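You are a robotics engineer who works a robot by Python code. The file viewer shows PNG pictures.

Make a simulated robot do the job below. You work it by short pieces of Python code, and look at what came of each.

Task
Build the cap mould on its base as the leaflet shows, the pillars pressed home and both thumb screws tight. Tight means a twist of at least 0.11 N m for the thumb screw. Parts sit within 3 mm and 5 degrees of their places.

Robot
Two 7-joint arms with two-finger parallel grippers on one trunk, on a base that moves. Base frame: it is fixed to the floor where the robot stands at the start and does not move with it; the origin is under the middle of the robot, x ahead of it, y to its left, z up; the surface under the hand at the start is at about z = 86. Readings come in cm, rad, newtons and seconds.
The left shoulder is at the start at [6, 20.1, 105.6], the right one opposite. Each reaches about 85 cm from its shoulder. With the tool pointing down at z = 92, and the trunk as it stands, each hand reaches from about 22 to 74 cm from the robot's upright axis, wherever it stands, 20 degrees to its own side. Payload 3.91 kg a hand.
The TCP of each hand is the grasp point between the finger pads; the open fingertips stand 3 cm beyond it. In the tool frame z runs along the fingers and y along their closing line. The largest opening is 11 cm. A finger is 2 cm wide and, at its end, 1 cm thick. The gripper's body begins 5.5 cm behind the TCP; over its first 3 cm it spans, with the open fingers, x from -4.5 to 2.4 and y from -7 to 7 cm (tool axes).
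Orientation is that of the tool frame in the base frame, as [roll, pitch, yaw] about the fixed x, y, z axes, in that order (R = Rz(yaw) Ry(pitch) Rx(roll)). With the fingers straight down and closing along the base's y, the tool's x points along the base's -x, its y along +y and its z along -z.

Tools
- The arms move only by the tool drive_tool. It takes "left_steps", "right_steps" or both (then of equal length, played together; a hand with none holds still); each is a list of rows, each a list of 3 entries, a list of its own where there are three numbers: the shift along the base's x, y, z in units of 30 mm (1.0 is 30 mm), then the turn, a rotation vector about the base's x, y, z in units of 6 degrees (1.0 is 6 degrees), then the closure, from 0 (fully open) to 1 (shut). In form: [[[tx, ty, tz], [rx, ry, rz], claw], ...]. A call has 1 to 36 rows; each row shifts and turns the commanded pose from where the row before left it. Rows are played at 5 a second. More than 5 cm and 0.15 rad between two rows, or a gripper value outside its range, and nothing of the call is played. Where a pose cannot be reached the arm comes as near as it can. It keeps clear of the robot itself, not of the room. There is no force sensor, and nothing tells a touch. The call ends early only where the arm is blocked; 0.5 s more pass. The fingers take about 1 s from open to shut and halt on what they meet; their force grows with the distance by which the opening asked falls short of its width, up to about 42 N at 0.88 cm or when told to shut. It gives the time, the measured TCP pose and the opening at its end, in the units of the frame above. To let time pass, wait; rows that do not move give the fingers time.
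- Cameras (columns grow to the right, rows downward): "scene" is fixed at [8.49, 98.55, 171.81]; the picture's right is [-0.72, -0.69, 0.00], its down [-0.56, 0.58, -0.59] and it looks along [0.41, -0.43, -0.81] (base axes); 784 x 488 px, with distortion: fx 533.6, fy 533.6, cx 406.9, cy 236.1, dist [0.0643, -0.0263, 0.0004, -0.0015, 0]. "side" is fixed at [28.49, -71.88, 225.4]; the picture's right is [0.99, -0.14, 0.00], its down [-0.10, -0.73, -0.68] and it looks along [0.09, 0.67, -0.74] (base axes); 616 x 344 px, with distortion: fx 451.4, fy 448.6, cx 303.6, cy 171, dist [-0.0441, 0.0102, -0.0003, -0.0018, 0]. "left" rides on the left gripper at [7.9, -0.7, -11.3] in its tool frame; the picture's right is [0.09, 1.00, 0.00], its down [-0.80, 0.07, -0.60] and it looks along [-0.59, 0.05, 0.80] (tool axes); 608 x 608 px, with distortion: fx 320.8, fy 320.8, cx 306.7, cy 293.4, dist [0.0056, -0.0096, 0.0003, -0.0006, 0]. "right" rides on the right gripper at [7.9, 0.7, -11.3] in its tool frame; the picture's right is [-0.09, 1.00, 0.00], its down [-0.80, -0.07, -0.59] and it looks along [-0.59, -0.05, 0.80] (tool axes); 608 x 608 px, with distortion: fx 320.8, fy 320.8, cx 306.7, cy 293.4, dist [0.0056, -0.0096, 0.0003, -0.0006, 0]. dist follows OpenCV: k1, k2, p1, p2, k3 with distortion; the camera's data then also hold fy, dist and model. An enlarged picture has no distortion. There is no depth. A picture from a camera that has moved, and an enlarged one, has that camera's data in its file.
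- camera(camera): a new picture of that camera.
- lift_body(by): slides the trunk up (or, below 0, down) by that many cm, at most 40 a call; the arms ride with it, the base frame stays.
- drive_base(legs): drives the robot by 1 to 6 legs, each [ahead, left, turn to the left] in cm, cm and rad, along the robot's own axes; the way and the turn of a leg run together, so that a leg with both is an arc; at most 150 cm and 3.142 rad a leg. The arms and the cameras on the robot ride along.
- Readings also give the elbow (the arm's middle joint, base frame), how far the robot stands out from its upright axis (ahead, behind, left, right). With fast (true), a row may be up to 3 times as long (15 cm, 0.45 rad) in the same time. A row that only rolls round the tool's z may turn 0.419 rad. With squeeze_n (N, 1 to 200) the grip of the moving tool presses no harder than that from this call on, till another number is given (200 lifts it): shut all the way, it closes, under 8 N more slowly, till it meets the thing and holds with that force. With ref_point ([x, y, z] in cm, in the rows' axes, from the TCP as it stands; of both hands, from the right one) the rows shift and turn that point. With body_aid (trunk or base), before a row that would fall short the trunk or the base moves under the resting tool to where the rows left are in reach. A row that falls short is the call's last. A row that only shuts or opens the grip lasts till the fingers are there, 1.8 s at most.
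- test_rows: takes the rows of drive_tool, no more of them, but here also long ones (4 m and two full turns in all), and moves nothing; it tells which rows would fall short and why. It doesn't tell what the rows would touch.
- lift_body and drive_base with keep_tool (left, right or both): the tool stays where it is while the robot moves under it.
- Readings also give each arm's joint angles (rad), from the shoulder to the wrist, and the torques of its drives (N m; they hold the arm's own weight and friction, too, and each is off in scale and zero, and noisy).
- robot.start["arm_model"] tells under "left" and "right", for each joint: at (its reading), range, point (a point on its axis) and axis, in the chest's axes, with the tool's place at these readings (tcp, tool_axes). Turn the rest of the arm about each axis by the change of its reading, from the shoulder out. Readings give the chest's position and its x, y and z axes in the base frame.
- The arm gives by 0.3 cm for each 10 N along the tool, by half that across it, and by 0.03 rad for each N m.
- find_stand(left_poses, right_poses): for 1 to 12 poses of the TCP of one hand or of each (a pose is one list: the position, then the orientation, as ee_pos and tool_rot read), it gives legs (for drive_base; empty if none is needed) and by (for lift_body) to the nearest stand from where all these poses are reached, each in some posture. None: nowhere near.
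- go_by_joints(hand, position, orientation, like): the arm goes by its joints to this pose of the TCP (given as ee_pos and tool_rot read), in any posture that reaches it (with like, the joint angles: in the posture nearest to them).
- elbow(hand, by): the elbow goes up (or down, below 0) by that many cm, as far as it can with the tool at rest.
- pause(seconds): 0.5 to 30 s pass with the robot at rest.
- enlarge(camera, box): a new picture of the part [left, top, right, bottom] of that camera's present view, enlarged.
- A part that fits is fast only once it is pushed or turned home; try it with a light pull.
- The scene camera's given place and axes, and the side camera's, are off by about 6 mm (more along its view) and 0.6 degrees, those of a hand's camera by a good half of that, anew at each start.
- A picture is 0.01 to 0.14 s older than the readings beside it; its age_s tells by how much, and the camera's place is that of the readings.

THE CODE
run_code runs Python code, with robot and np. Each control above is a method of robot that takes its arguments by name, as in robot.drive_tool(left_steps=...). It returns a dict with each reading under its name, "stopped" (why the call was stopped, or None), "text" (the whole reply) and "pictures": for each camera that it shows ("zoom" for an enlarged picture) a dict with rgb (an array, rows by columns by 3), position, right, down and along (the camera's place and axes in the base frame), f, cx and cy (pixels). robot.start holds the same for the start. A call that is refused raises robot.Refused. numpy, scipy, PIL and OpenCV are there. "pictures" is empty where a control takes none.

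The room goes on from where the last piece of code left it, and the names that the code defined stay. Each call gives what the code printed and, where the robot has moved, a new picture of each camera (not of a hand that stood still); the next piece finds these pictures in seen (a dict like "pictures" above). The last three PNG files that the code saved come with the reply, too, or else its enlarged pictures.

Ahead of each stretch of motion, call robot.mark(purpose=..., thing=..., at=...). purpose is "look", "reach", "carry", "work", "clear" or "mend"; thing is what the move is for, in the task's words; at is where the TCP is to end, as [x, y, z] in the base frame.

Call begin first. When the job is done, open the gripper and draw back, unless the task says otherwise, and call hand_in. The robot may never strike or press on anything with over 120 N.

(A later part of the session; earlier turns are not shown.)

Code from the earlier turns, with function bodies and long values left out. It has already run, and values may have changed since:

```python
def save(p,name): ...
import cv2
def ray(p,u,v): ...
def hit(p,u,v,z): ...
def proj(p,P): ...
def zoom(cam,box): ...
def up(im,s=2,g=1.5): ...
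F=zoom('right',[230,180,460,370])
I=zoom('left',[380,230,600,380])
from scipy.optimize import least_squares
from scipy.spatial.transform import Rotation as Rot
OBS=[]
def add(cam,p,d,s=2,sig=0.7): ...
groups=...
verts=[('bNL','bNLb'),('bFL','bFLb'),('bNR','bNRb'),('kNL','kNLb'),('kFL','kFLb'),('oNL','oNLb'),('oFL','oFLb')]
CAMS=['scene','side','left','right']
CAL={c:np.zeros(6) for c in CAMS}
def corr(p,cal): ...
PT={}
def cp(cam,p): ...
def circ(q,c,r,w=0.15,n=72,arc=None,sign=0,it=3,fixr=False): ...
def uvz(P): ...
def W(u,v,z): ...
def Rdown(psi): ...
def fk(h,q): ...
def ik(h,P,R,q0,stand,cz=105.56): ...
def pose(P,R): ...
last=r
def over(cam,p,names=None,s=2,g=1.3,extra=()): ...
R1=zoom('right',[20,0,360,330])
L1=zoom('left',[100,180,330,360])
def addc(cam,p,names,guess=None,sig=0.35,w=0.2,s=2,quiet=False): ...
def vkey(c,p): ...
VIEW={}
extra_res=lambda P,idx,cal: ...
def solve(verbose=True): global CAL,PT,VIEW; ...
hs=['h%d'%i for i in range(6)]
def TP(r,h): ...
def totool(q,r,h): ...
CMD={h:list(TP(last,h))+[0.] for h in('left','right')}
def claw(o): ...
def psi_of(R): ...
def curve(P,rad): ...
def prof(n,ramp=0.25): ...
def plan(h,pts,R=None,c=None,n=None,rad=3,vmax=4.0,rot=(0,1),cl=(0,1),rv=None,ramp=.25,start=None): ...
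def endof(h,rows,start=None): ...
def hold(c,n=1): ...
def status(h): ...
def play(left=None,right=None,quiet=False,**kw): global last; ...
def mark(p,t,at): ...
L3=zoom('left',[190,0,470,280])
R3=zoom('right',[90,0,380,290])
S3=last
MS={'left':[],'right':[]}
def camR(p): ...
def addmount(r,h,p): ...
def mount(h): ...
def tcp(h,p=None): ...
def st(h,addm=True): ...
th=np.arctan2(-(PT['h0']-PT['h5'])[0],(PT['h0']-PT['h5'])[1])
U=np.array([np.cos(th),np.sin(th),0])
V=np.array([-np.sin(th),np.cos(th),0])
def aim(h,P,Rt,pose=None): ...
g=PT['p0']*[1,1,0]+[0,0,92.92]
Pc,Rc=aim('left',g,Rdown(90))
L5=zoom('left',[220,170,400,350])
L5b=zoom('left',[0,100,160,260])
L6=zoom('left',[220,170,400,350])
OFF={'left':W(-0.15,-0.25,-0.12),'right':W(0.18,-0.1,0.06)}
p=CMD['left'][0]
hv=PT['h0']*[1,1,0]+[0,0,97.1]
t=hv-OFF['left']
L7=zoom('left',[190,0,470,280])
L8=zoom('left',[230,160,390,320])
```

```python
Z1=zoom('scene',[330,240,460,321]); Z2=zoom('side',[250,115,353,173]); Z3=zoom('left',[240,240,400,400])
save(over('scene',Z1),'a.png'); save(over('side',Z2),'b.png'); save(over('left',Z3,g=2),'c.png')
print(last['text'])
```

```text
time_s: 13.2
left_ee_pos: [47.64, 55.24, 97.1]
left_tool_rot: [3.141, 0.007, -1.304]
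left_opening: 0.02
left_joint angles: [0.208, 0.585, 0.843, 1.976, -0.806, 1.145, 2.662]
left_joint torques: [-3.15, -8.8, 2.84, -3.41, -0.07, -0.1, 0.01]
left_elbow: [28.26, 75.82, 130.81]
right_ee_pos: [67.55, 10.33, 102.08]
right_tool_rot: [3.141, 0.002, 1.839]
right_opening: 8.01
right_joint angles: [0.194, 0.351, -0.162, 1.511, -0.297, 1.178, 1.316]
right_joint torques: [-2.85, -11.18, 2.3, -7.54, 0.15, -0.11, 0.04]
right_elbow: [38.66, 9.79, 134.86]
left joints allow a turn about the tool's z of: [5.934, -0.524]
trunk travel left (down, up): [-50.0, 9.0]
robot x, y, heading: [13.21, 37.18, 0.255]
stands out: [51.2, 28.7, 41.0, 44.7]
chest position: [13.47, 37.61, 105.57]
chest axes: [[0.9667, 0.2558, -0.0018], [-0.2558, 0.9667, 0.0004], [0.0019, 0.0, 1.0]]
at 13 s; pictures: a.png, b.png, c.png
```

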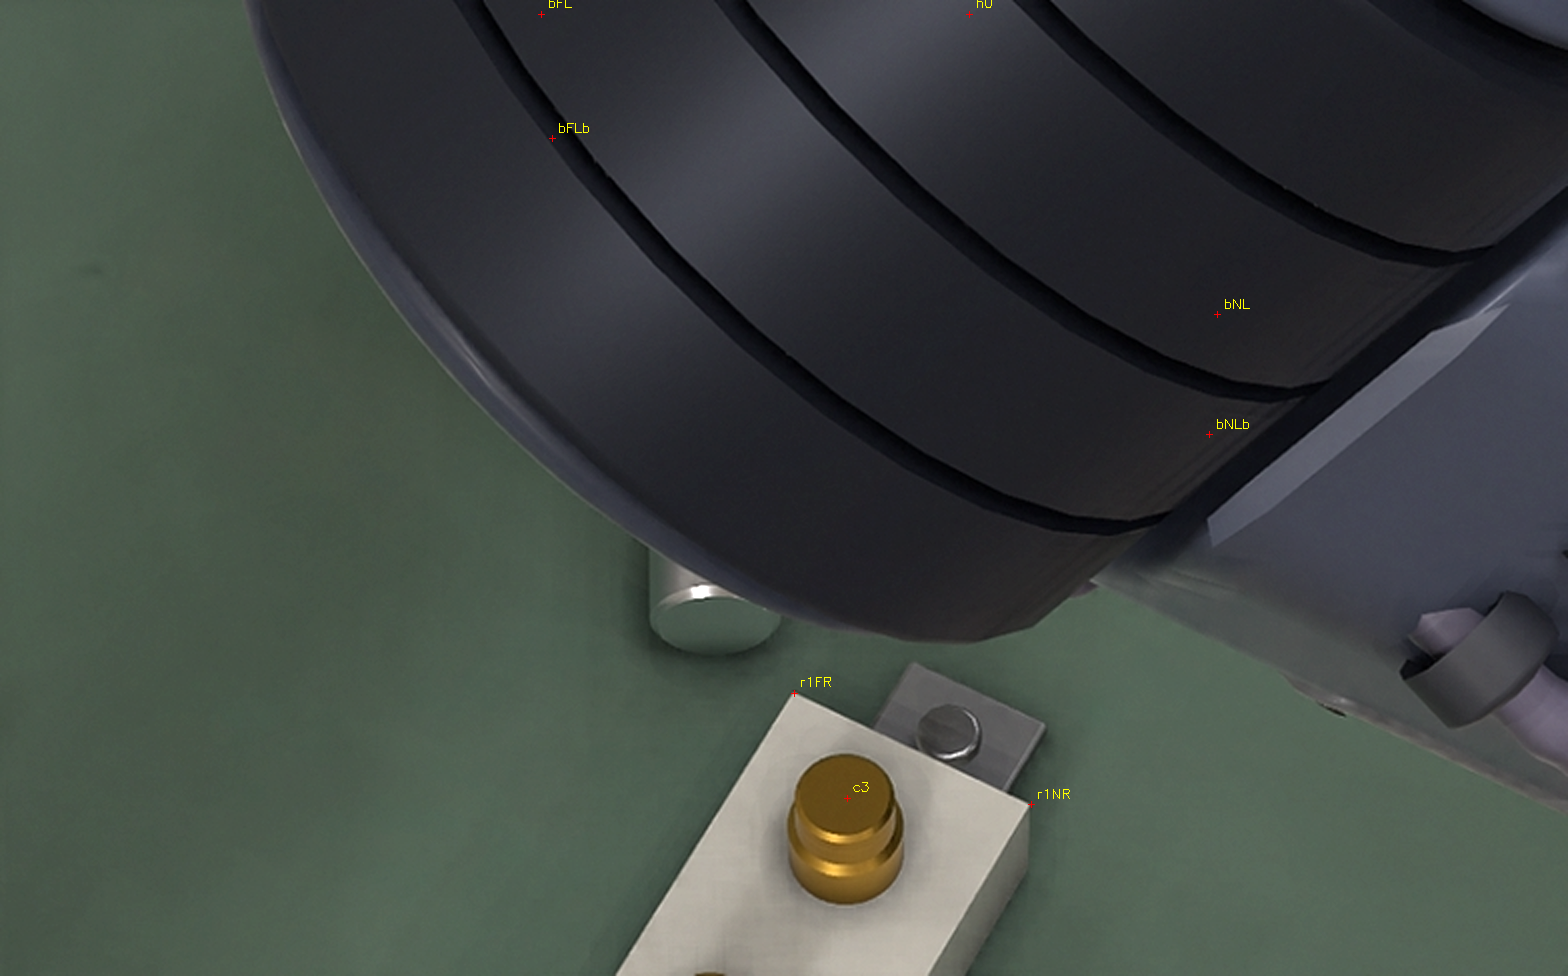

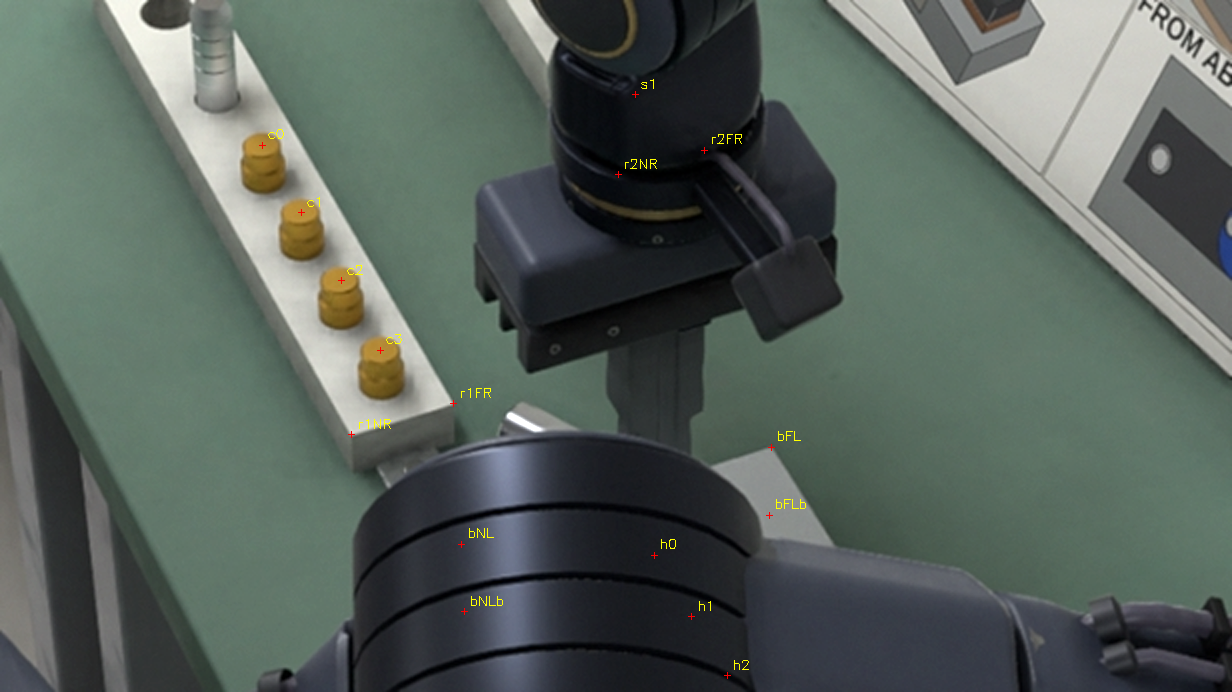

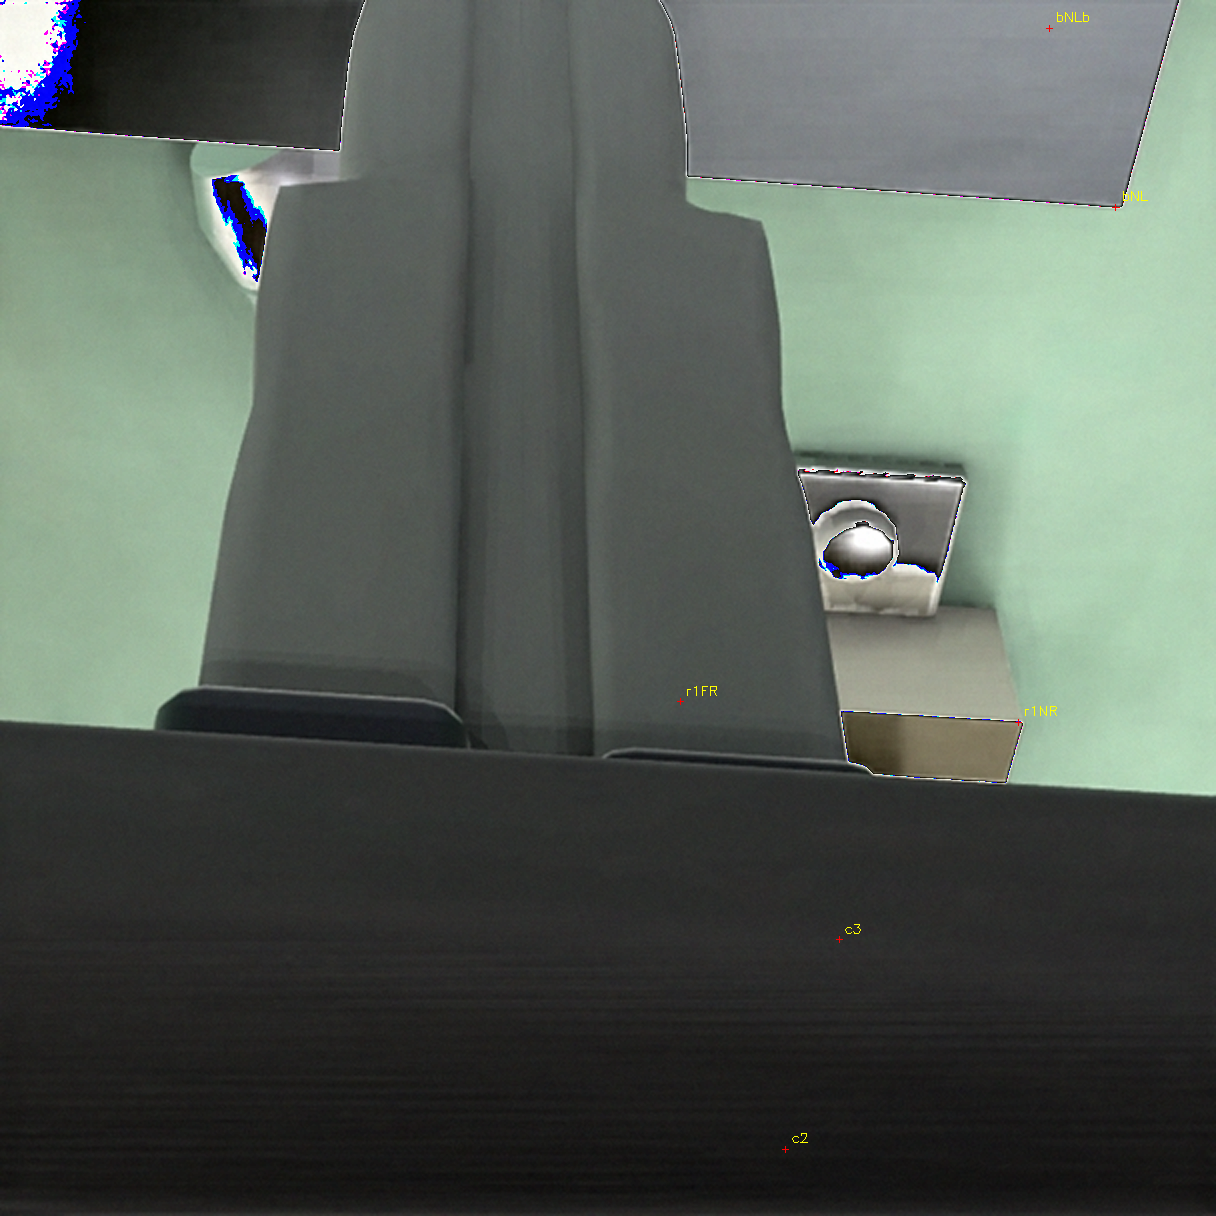

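```python
def up(im,s=2,g=1.5):
    return np.clip(cv2.resize(im,None,fx=s,fy=s,interpolation=cv2.INTER_CUBIC).astype(float)*g,0,255).astype(np.uint8)
addc('left',L7,['h0','h1','h2']); add('left',L7,dict(bFL=(110,1106),bNL=(853,1161)))
Bp=hit(cp('scene',Z1),716/2,626/2,87.0); Tp=hit(cp('left',L8),325/2,757/2,87.0)
print(uvz(Bp),uvz(Tp),np.linalg.norm(Tp-Bp))
a=(Tp-Bp)/np.linalg.norm(Tp-Bp); psA=np.degrees(np.arctan2(-a@V,-a@U)); print('psi',psA)
def Rt(psi,tilt): # tilt>0: fingers swing toward the camera side (+x)
    return Rdown(psi)@Rot.from_rotvec([0,np.radians(tilt),0]).as_matrix()
stand=[13.47,37.61,0.2587]
qn=np.array(last['left_joint angles'])
def ikq(P,R,q0=None,h='left'):
    q,e=ik(h,P,R,qn if q0 is None else q0,stand); _,_,pts,_=fk(h,q); el=Rot.from_rotvec([0,0,stand[2]]).apply(pts[3])+[stand[0],stand[1],105.57]
    print(q.round(2),round(e,2),'elbow',uvz(el).round(0)); return q
G_=Bp+a*3.5
for tl_ in (25,35):
    R=Rt(psA,-tl_); print('A pick',tl_,uvz(R[:,2]),end=' '); q=ikq(G_-2.3*R[:,2],R)
    for ps in (90,psA,140,160):
        R=Rt(ps,90-tl_); print('   put',ps,uvz(R[:,2]),end=' '); ikq(PT['h0']+[0,0,4]-2.3*R[:,2],R,q)
    R=Rt(psA-180,tl_); q0=qn.copy(); q0[6]=0; print('B pick',tl_,uvz(R[:,2]),end=' '); q=ikq(G_-2.3*R[:,2],R,q0)
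    for ps in (psA-180,-30,0):
        R=Rt(ps,tl_-90); print('   put',ps,uvz(R[:,2]),end=' '); ikq(PT['h0']+[0,0,4]-2.3*R[:,2],R,q)
```

```text
h0 [-0.048 -0.027  0.   ] 1.055 0.007
h1 [-0.046 -0.04   0.   ] 0.657 0.005
h2 [-0.05  -0.052  0.   ] 0.661 0.006
[59.622 51.    87.   ] [62.974 45.411 87.   ] 6.517388226927873
psi 120.95539669971889
A pick 25 [-0.217  0.362 -0.906] [-0.22  0.77  0.13  1.84 -0.72  1.19  3.  ] 0.0 elbow [ 52.  56. 130.]
   put 90 [-0.    -0.906 -0.423] [0.5  0.59 0.26 2.08 0.82 0.91 0.66] 0.0 elbow [ 46.  71. 129.]
   put 120.95539669971889 [ 0.466 -0.777 -0.423] [ 1.23  0.85  1.11  2.46 -0.82 -0.1   2.42] 0.0 elbow [ 38.  83. 118.]
   put 140 [ 0.694 -0.583 -0.423] [ 0.33  0.53  0.2   2.65 -0.59 -0.9   2.68] 0.0 elbow [ 45.  68. 131.]
   put 160 [ 0.852 -0.31  -0.423] [ 0.96  2.06  1.46  2.65  0.19 -1.71  0.83] 2.47 elbow [47. 70. 82.]
B pick 25 [-0.217  0.362 -0.906] [ 0.11  0.86  0.58  1.84 -0.96  1.4   0.06] 0.0 elbow [ 55.  63. 125.]
   put -59.04460330028111 [ 0.466 -0.777 -0.423] [ 1.22  0.84  1.09  2.46 -0.93 -0.11 -0.61] 0.0 elbow [ 38.  82. 119.]
   put -30 [ 0.785 -0.453 -0.423] [-1.08  1.21 -1.19  2.65 -0.5  -1.54  0.63] 1.75 elbow [ 44.  30. 126.]
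   put 0 [ 0.906  0.    -0.423] [-0.24  0.91  0.5   2.64 -2.33  1.67  2.72] 0.0 elbow [ 55.  53. 127.]
A pick 35 [-0.295  0.492 -0.819] [-0.31  0.88  0.06  1.73 -0.69  1.35  3.  ] 0.0 elbow [ 54.  52. 129.]
   put 90 [-0.    -0.819 -0.574] [0.31 0.49 0.13 2.1  0.77 0.83 0.79] 0.0 elbow [ 44.  67. 132.]
   put 120.95539669971889 [ 0.421 -0.702 -0.574] [ 1.08  0.63  1.07  2.44 -0.74 -0.03  2.56] 0.0 elbow [ 39.  78. 125.]
   put 140 [ 0.628 -0.527 -0.574] [ 0.02  0.36  0.03  2.61 -0.51 -0.61  2.87] 0.0 elbow [ 41.  64. 135.]
   put 160 [ 0.77  -0.28  -0.574] [-0.81  0.51 -0.48  2.65  0.12 -0.8   3.  ] 0.67 elbow [ 40.  51. 137.]
B pick 35 [-0.295  0.492 -0.819] [ 0.03  0.96  0.53  1.73 -0.95  1.57  0.07] 0.0 elbow [ 57.  60. 124.]
   put -59.04460330028111 [ 0.421 -0.702 -0.574] [ 1.07  0.62  1.06  2.44 -0.94 -0.04 -0.38] 0.0 elbow [ 39.  78. 125.]
   put -30 [ 0.709 -0.41  -0.574] [-0.15  0.4   0.01  2.65 -0.08 -0.73 -0.41] 0.17 elbow [ 42.  61. 136.]
   put 0 [ 0.819  0.    -0.574] [-0.04  0.76  0.74  2.6  -2.17  1.43  2.47] 0.0 elbow [ 53.  60. 129.]
at 13 s; pictures: none, as the robot has not moved
```

```python
def reorient(h,rows,Rf,rot=(0,1),start=None):
    R0=(start or CMD[h])[1]; m=len(rows); E0=R0@Rf(0).T; e0=Rot.from_matrix(E0).as_rotvec(); prev=R0
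    for i in range(m):
        f=float(np.clip(((i+1)/m-rot[0])/(rot[1]-rot[0]),0,1)); R=Rot.from_rotvec(e0*(1-f)).as_matrix()@Rf(f)
        rows[i][1]=list(map(float,np.degrees(Rot.from_matrix(R@prev.T).as_rotvec())/6)); prev=R
    assert max(np.linalg.norm(r[1]) for r in rows)*np.radians(6)<0.15
    return rows
OFF['left']=W(-0.22,-0.32,-0.11)
psB=psA-180; Rg=Rt(psB,30); G_=Bp+a*3.5
tip=G_+Rg[:,2]*0.4; gT=tip-3*Rg[:,2]; pre=gT-4.5*Rg[:,2]
print(uvz(tip),uvz(pre))
rows=plan('left',[pre-OFF['left']+[0,0,2],pre-OFF['left']],None,claw(3.4),n=19,rad=3,cl=(.2,.7))
rows=reorient('left',rows,lambda f:Rt(90+(psB-90)*f,30*f))
print(robot.test_rows(left_steps=rows)['text'])
mark('mend','thick pillar',pre); play(rows); st('left')
L9=zoom('left',[150,100,460,410]); save(over('left',L9,extra=[('B',Bp),('T',Tp)]),'a.png')
```

```text
[61.319 48.17  86.654] [63.248 44.954 93.149]
every row is in reach
left t 17.5 uvz [63.33 45.13 93.26] psi -59.0 lean(u,v) mrad [-254.7  430.7] err [-0.14 -0.15  0.  ] [ 1.9 -2.5 -0.8] open 3.37 
   q [0.176, 0.983, 0.857, 1.703, -1.031, 1.745, 0.133] tau [-4.0, -10.99, 3.46, -2.03, -0.02, 0.66, -0.01]
  by cam [63.376 45.181 93.236] psi -59.01 lean [-254.6  431.6] err [-0.092 -0.093 -0.023]
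at 17 s; pictures: scene, left, side, a.png
```

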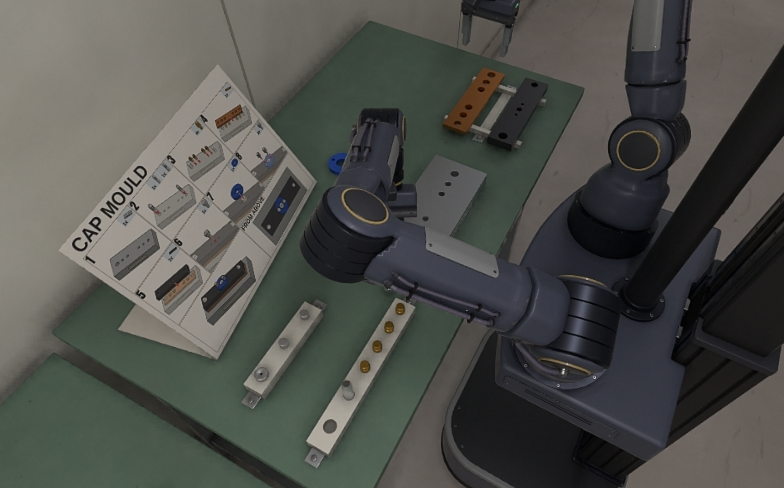

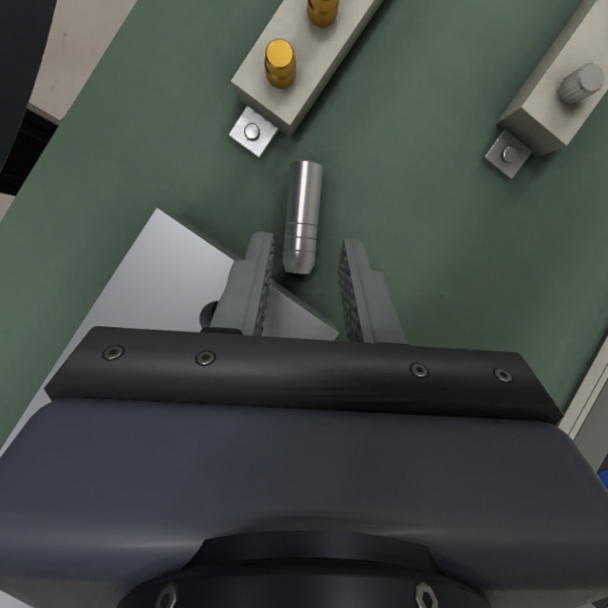

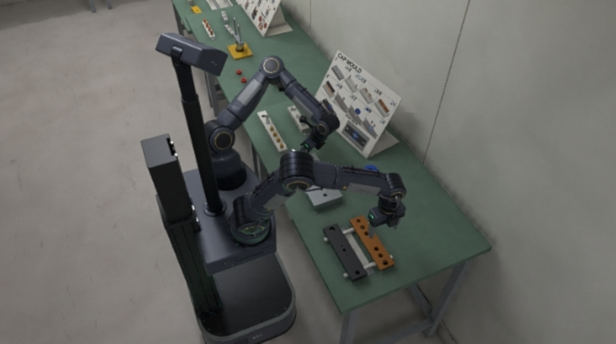

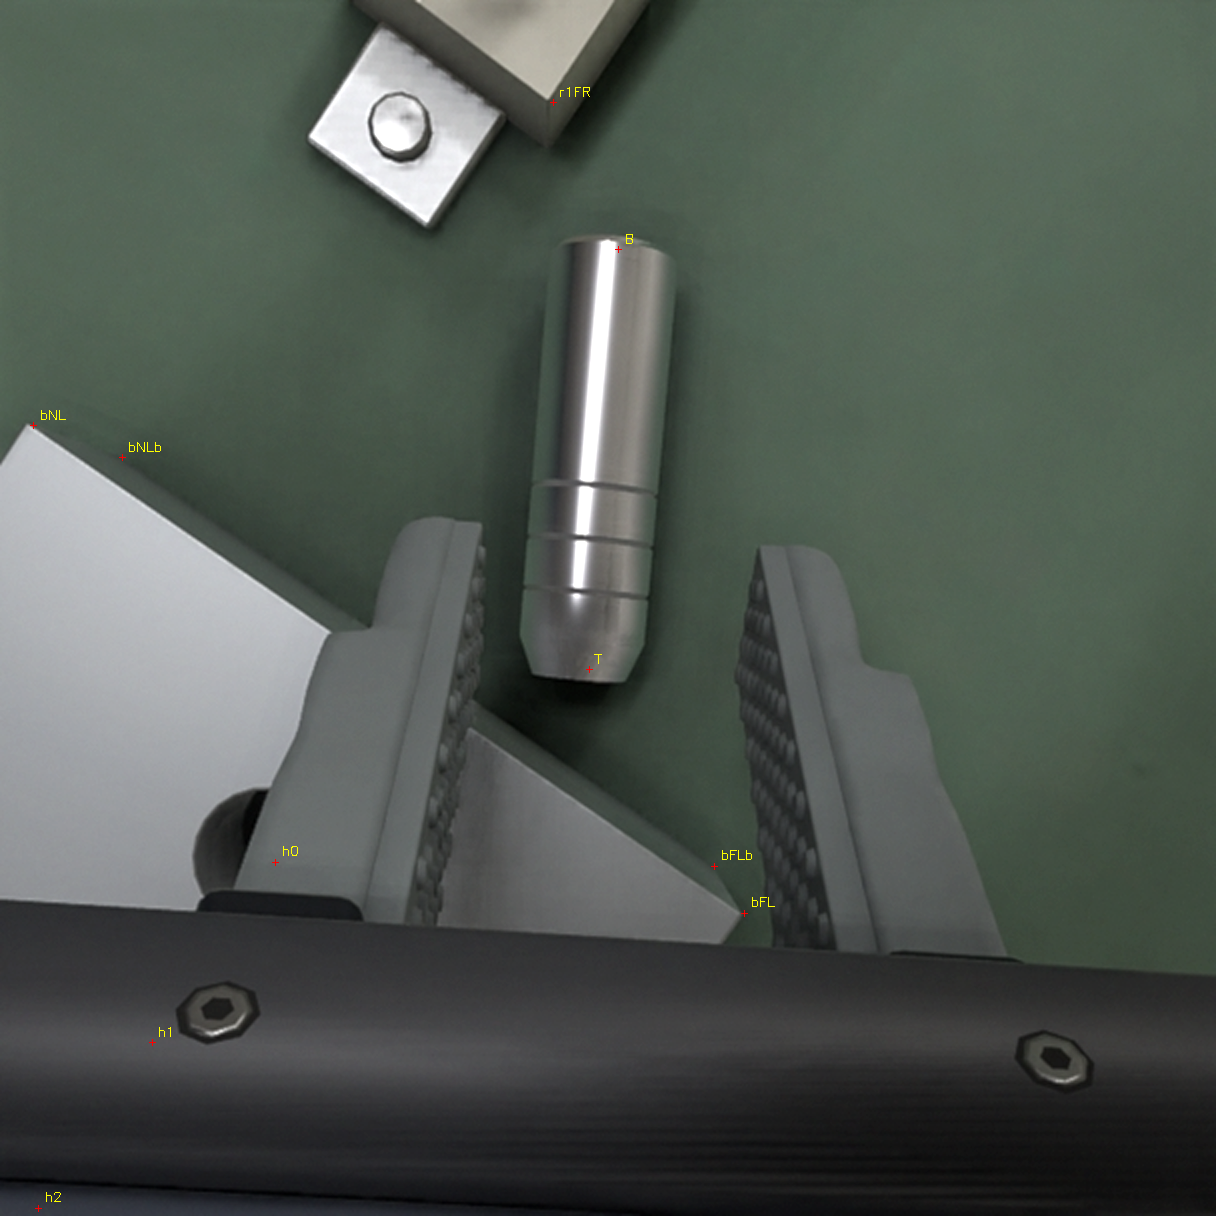

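```python
L10=zoom('left',[200,0,608,200])
add('left',L9,dict(bNL=(27,424),bFL=(741,912),r1FR=(548,101)))
import inspect
def solve(verbose=True):
    global CAL,PT,VIEW
    names=sorted({o[2] for o in OBS}); idx={n:i for i,n in enumerate(names)}
    vk=sorted({vkey(o[0],o[1]) for o in OBS if o[0] in('left','right')}); vi={k:i for i,k in enumerate(vk)}
    x0=[CAL[c] for c in CAMS]+[VIEW.get(k,np.zeros(6)) for k in vk]; n0=24+6*len(vk)
    for n in names:
        if n in PT: x0.append(PT[n])
        else:
            o=[o for o in OBS if o[2]==n][0]; x0.append(hit(o[1],o[3],o[4],88))
    x0=np.concatenate(x0); pics={}
    for i,o in enumerate(OBS): pics.setdefault(id(o[1]),[]).append(i)
    G=[]
    for ii in pics.values():
        c,p=OBS[ii[0]][:2]; q=corr(p,np.zeros(6))
        G.append((c,np.array(q['position']),np.array([q['right'],q['down'],q['along']]).T,p['f'],np.array([p['cx'],p['cy']]),vi.get(vkey(c,p)),ii,[idx[OBS[i][2]] for i in ii],np.array([OBS[i][3:5] for i in ii]),np.array([OBS[i][5] for i in ii])[:,None]))
    def res(x):
        cal={c:x[6*i:6*i+6] for i,c in enumerate(CAMS)}; Vw=x[24:n0].reshape(-1,6); P=x[n0:].reshape(-1,3); ro=np.zeros((len(OBS),2))
        for c,o,R,f,cc,k,ii,pi,uv,sg in G:
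            k6=cal[c]+(Vw[k] if k is not None else 0)
            X=(P[pi]-(o+R@k6[:3]))@(R@cv2.Rodrigues(k6[3:])[0])
            ro[ii]=(cc+f*X[:,:2]/X[:,2:]-uv)/sg
        r=list(ro.ravel())
        for c in CAMS:
            sp,sr=(0.4,0.007) if c in('scene','side') else (0.25,0.004)
            r+=list(cal[c][:3]/sp/[1,1,1.5])+list(cal[c][3:]/sr)
        r+=list((Vw/[.05,.05,.05,.001,.001,.001]).ravel())
        for g in groups:
            zz=np.array([P[idx[n],2] for n in g if n in idx]); r+=list((zz-zz.mean())/0.01)
        for a,b in verts: r+=list((P[idx[a],:2]-P[idx[b],:2])/0.01)
        r+=list((P[:,2]-88)/20)
        r+=[(np.linalg.norm(P[idx[a]]-P[idx[b]])-d)/0.015 for a,b,d in(('h0','h5',19.6),('o0','o5',19.6),('k0','k5',19.6))]
        return np.array(r)
    s=least_squares(res,x0,loss='soft_l1',f_scale=2,x_scale='jac',max_nfev=20)
    CAL={c:s.x[6*i:6*i+6] for i,c in enumerate(CAMS)}; PT.update({n:s.x[n0+3*i:n0+3+3*i] for n,i in idx.items()})
    VIEW={k:s.x[24+6*i:30+6*i] for k,i in vi.items()}
    r=res(s.x)[:2*len(OBS)].reshape(-1,2)
    if verbose:
        print('rms',np.sqrt((r**2).mean()))
        for o,e in zip(OBS,r):
            if np.hypot(*e)>2.5: print('  big',o[0],o[2],e.round(1))
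        for c in CAMS: print(c,CAL[c][:3].round(2),np.degrees(CAL[c][3:]).round(2))
        for k in vk: print(k[0],np.array(k[1:4]),VIEW[k][:3].round(3),(VIEW[k][3:]*1000).round(1))
def cp(cam,p): return corr(p,CAL[cam]+VIEW.get(vkey(cam,p),0))
solve()
for n in hs+['bNL','bFL','bNLb','p0','p1','c0','c1','c2','c3','s0','s1','sp','r1FR','kC','o2','rgC']: print(n,uvz(PT[n]).round(2),end='; ')
q=cp('left',L9); zt=PT['bNLb'][2]+1
m1=hit(q,(532+658)/4,489/2,zt); m2=hit(q,(520+645)/4,637/2,zt); m0=hit(q,(550+677)/4,262/2,zt); T2=hit(q,(532+627)/4,678/2,zt)
print(); print(uvz(m0),uvz(m1),uvz(m2),uvz(T2))
save(over('left',L10),'a.png')
```

```text
rms 0.4047559241688982
scene [ 0.98  0.11 -0.66] [-0.25 -0.02  0.18]
side [ 0.16  0.09 -0.05] [-0.21  0.17 -0.01]
left [ 0.03 -0.09 -0.34] [-0.07 -0.15  0.09]
right [-0.07 -0.44 -0.41] [ 0.    0.15 -0.17]
left [  7.27  46.41 130.86] [-0.056  0.014 -0.004] [-0.3 -0.6 -0.1]
left [  8.47  84.12 130.91] [ 0.025 -0.018  0.024] [ 0.3 -0.2  0.6]
left [ 36.14  81.2  104.37] [ 0.069 -0.007 -0.01 ] [-0.1  0.4  0.4]
left [ 36.63  80.96 108.61] [-0.021 -0.01  -0.049] [ 0.2 -0.1 -0.5]
left [ 47.71  60.63 106.94] [ 0.032  0.006 -0.003] [-0.1  0.2  0.4]
left [ 50.43  47.79 108.42] [-0.044  0.011  0.035] [-0.1  0.  -0.7]
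right [ 36.21   7.93 122.06] [ 0.016 -0.028 -0.046] [ 0.4  0.3 -0.1]
right [ 46.24  54.45 122.13] [0.002 0.023 0.029] [-0.7  0.2 -0.1]
right [ 66.32  18.2  113.38] [-0.021 -0.009  0.007] [ 0.3 -0.3  0. ]
h0 [60.77 40.66 89.55]; h1 [60.77 37.46 89.55]; h2 [60.78 34.46 89.55]; h3 [60.77 27.26 89.55]; h4 [60.77 24.26 89.55]; h5 [60.76 21.06 89.55]; bNL [54.81 43.84 89.55]; bFL [66.74 43.85 89.55]; bNLb [54.81 43.84 86.07]; p0 [55.8  76.35 92.86]; p1 [55.81 70.86 92.86]; c0 [55.75 65.85 89.68]; c1 [55.76 61.8  89.68]; c2 [55.78 57.82 89.68]; c3 [55.75 53.87 89.68]; s0 [69.76 68.82 89.7 ]; s1 [69.76 62.86 89.7 ]; sp [69.77 74.87 89.18]; r1FR [57.77 51.87 87.96]; kC [56.27 -4.15 89.38]; o2 [67.26 -0.55 88.38]; rgC [84.95 27.52 86.96]; 
[59.746 50.794 87.068] [61.493 47.799 87.068] [62.664 45.779 87.068] [63.    45.214 87.068]
at 17 s; pictures: a.png
```

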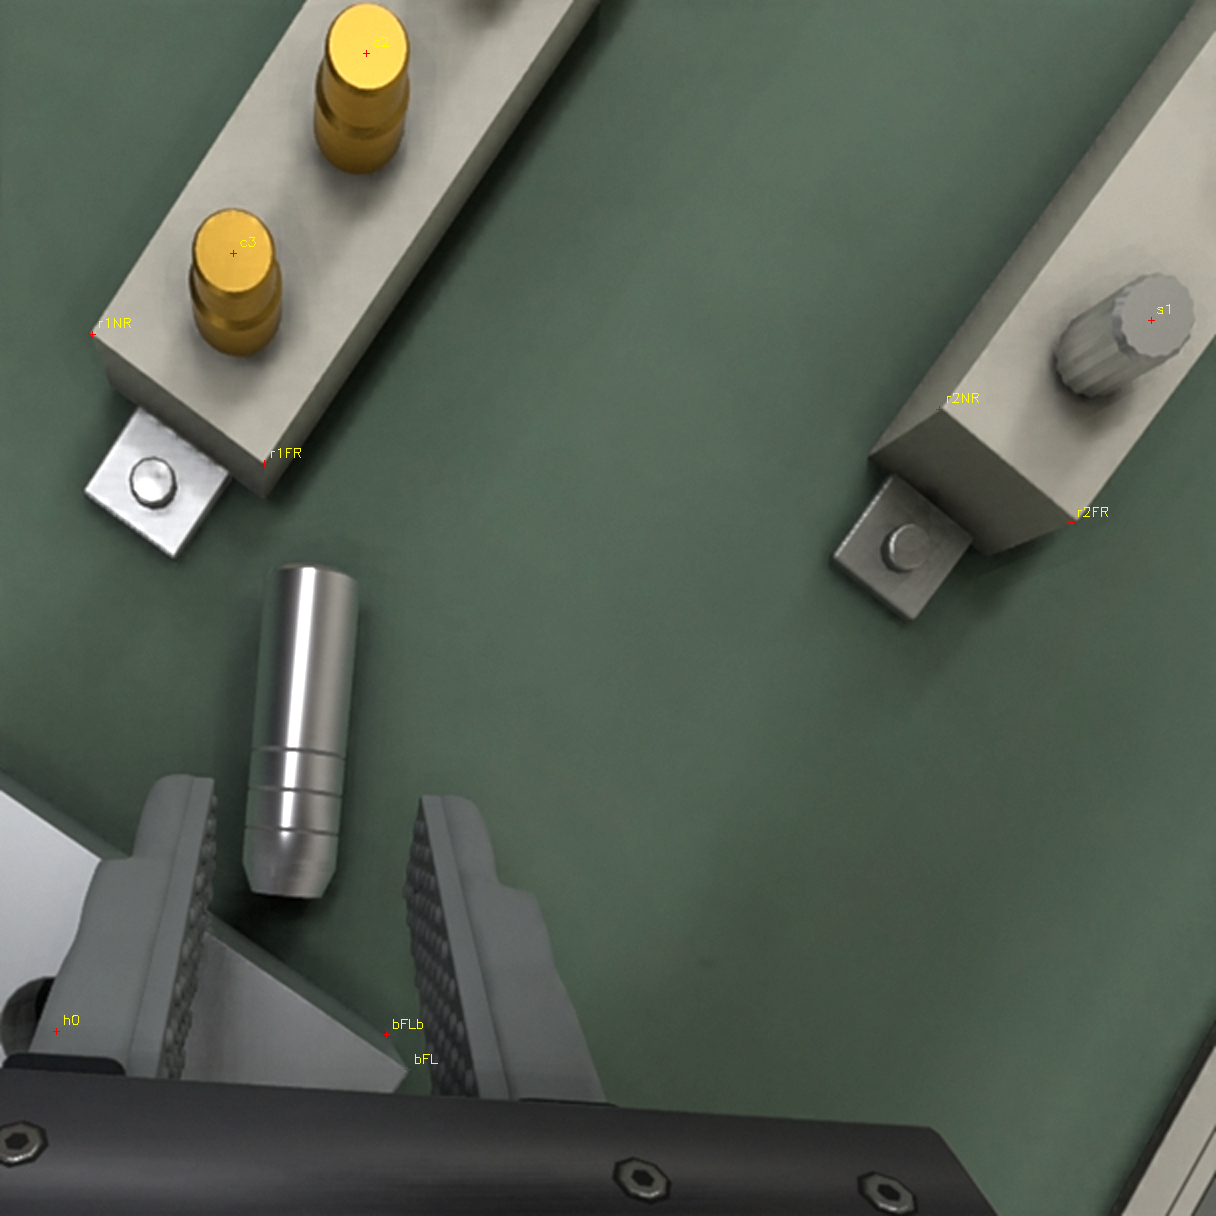

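```python
add('left',L10,dict(r1NR=(91,332),r2NR=(942,407),r2FR=(1076,521),c3=(234,250.5),c2=(368,47),s1=(1153,316)),sig=1)
a=(T2-m0)/np.linalg.norm(T2-m0); psB=np.degrees(np.arctan2(-a@V,-a@U))-180; Rg=Rt(psB,30); G_=T2-3.3*a
tip=G_+Rg[:,2]*0.43; gT=tip-3*Rg[:,2]; print(psB,uvz(tip))
def best(h):
    p1,R1=TP(last,h); p2,R2=tcp(h); return (p1+p2)/2,Rot.from_matrix([R1,R2]).mean().as_matrix()
def vpose(h,p):  # tool pose from a picture whose view has been refined
    return tcp(h,corr(p,VIEW.get(vkey(h,p),np.zeros(6))))
ps=vpose('left',L9); print(uvz(ps[0]))
Pc,Rc=aim('left',gT,Rg,ps)
mark('mend','thick pillar',gT)
play(plan('left',[Pc-2*Rg[:,2],Pc],Rc,claw(3.0),n=6,rad=1.5,rot=(0,.5),cl=(0,.4))); st('left'); print(uvz(gT))
L11=zoom('left',[150,60,460,370]); save(over('left',L11,extra=[('m0',m0),('T',T2)]),'a.png')
```

```text
-59.750263248365286 [61.229 48.251 86.696]
[63.409 45.195 93.242]
left t 18.9 uvz [61.91 46.88 89.3 ] psi -59.7 lean(u,v) mrad [-255.7  430.1] err [-0.13 -0.16 -0.01] [1.7 0.3 1.3] open 3.06 
   q [0.229, 1.009, 0.81, 1.792, -1.089, 1.649, 0.155] tau [-4.23, -10.9, 3.47, -1.58, 0.04, 0.65, 0.02]
  by cam [61.977 47.013 89.348] psi -59.68 lean [-254.6  430.7] err [-0.068 -0.021  0.037]
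[61.985 46.955 89.294]
at 19 s; pictures: scene, left, side, a.png
```

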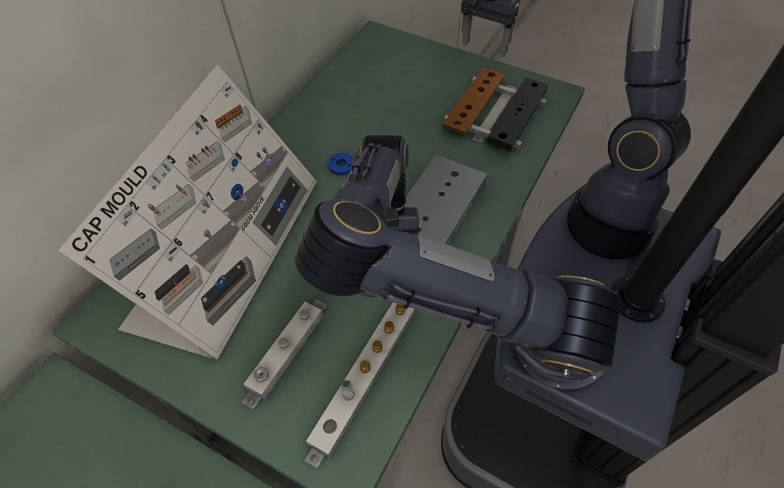

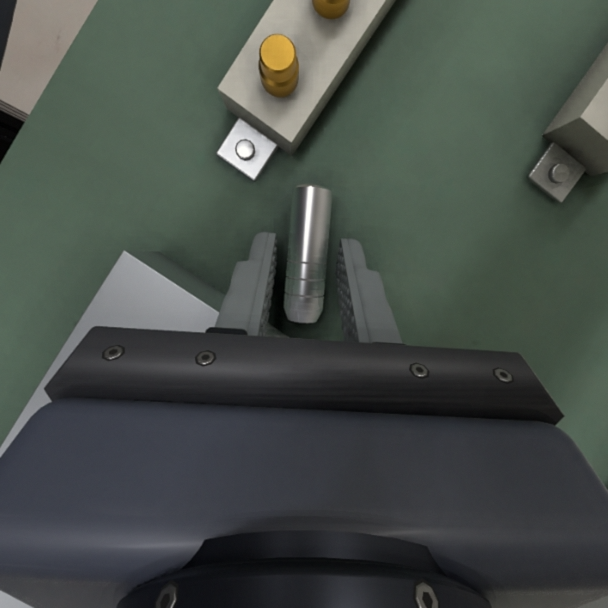

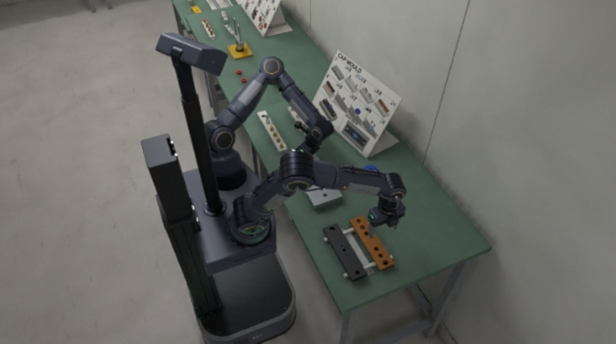

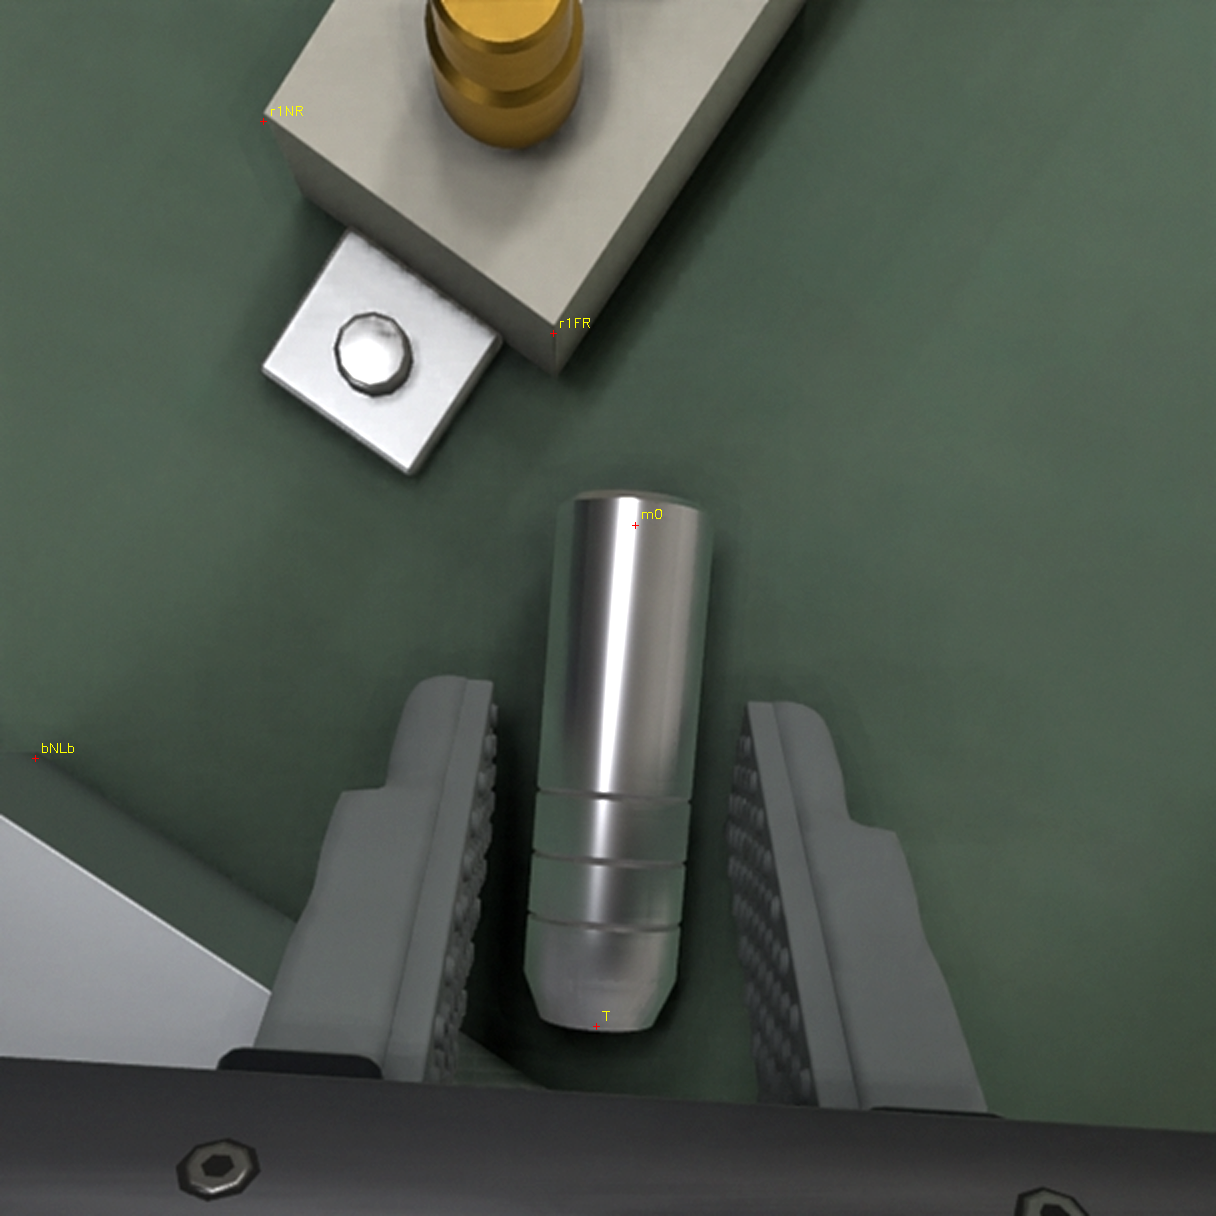

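```python
mark('mend','thick pillar',gT)
play(hold(1.0)); st('left')
box=[220,160,400,340]
L12=zoom('left',box); L12w=zoom('left',[100,40,420,360]); S12=last
p=CMD['left'][0]
mark('mend','thick pillar',gT+[0,0,4])
play(plan('left',[p+[0,0,4]],n=5)); st('left')
L13=zoom('left',box)
save(np.hstack([up(L12['rgb'],1.5,1.3),up(L13['rgb'],1.5,1.3)]),'a.png'); save(over('left',L12w),'b.png')
```

```text
left t 19.7 uvz [61.87 46.86 89.34] psi -59.7 lean(u,v) mrad [-255.3  430.3] err [-0.18 -0.17  0.03] [1.7 0.3 0.3] open 1.9 
   q [0.229, 1.009, 0.81, 1.794, -1.087, 1.649, 0.155] tau [-4.0, -11.3, 3.53, -1.51, -0.02, 0.74, -0.04]
  by cam [61.917 46.989 89.383] psi -59.71 lean [-255.4  430.5] err [-0.127 -0.044  0.072]
left t 21.2 uvz [61.95 46.92 93.25] psi -59.7 lean(u,v) mrad [-255.3  430.3] err [-0.09 -0.12 -0.06] [1.7 0.3 0.3] open 1.9 
   q [0.227, 0.934, 0.864, 1.78, -1.023, 1.717, 0.122] tau [-4.44, -10.88, 3.61, -2.48, 0.02, 1.05, 0.03]
  by cam [62.01  46.949 93.291] psi -59.73 lean [-255.5  429.2] err [-0.034 -0.085 -0.02 ]
at 21 s; pictures: scene, left, side, a.png, b.png
```

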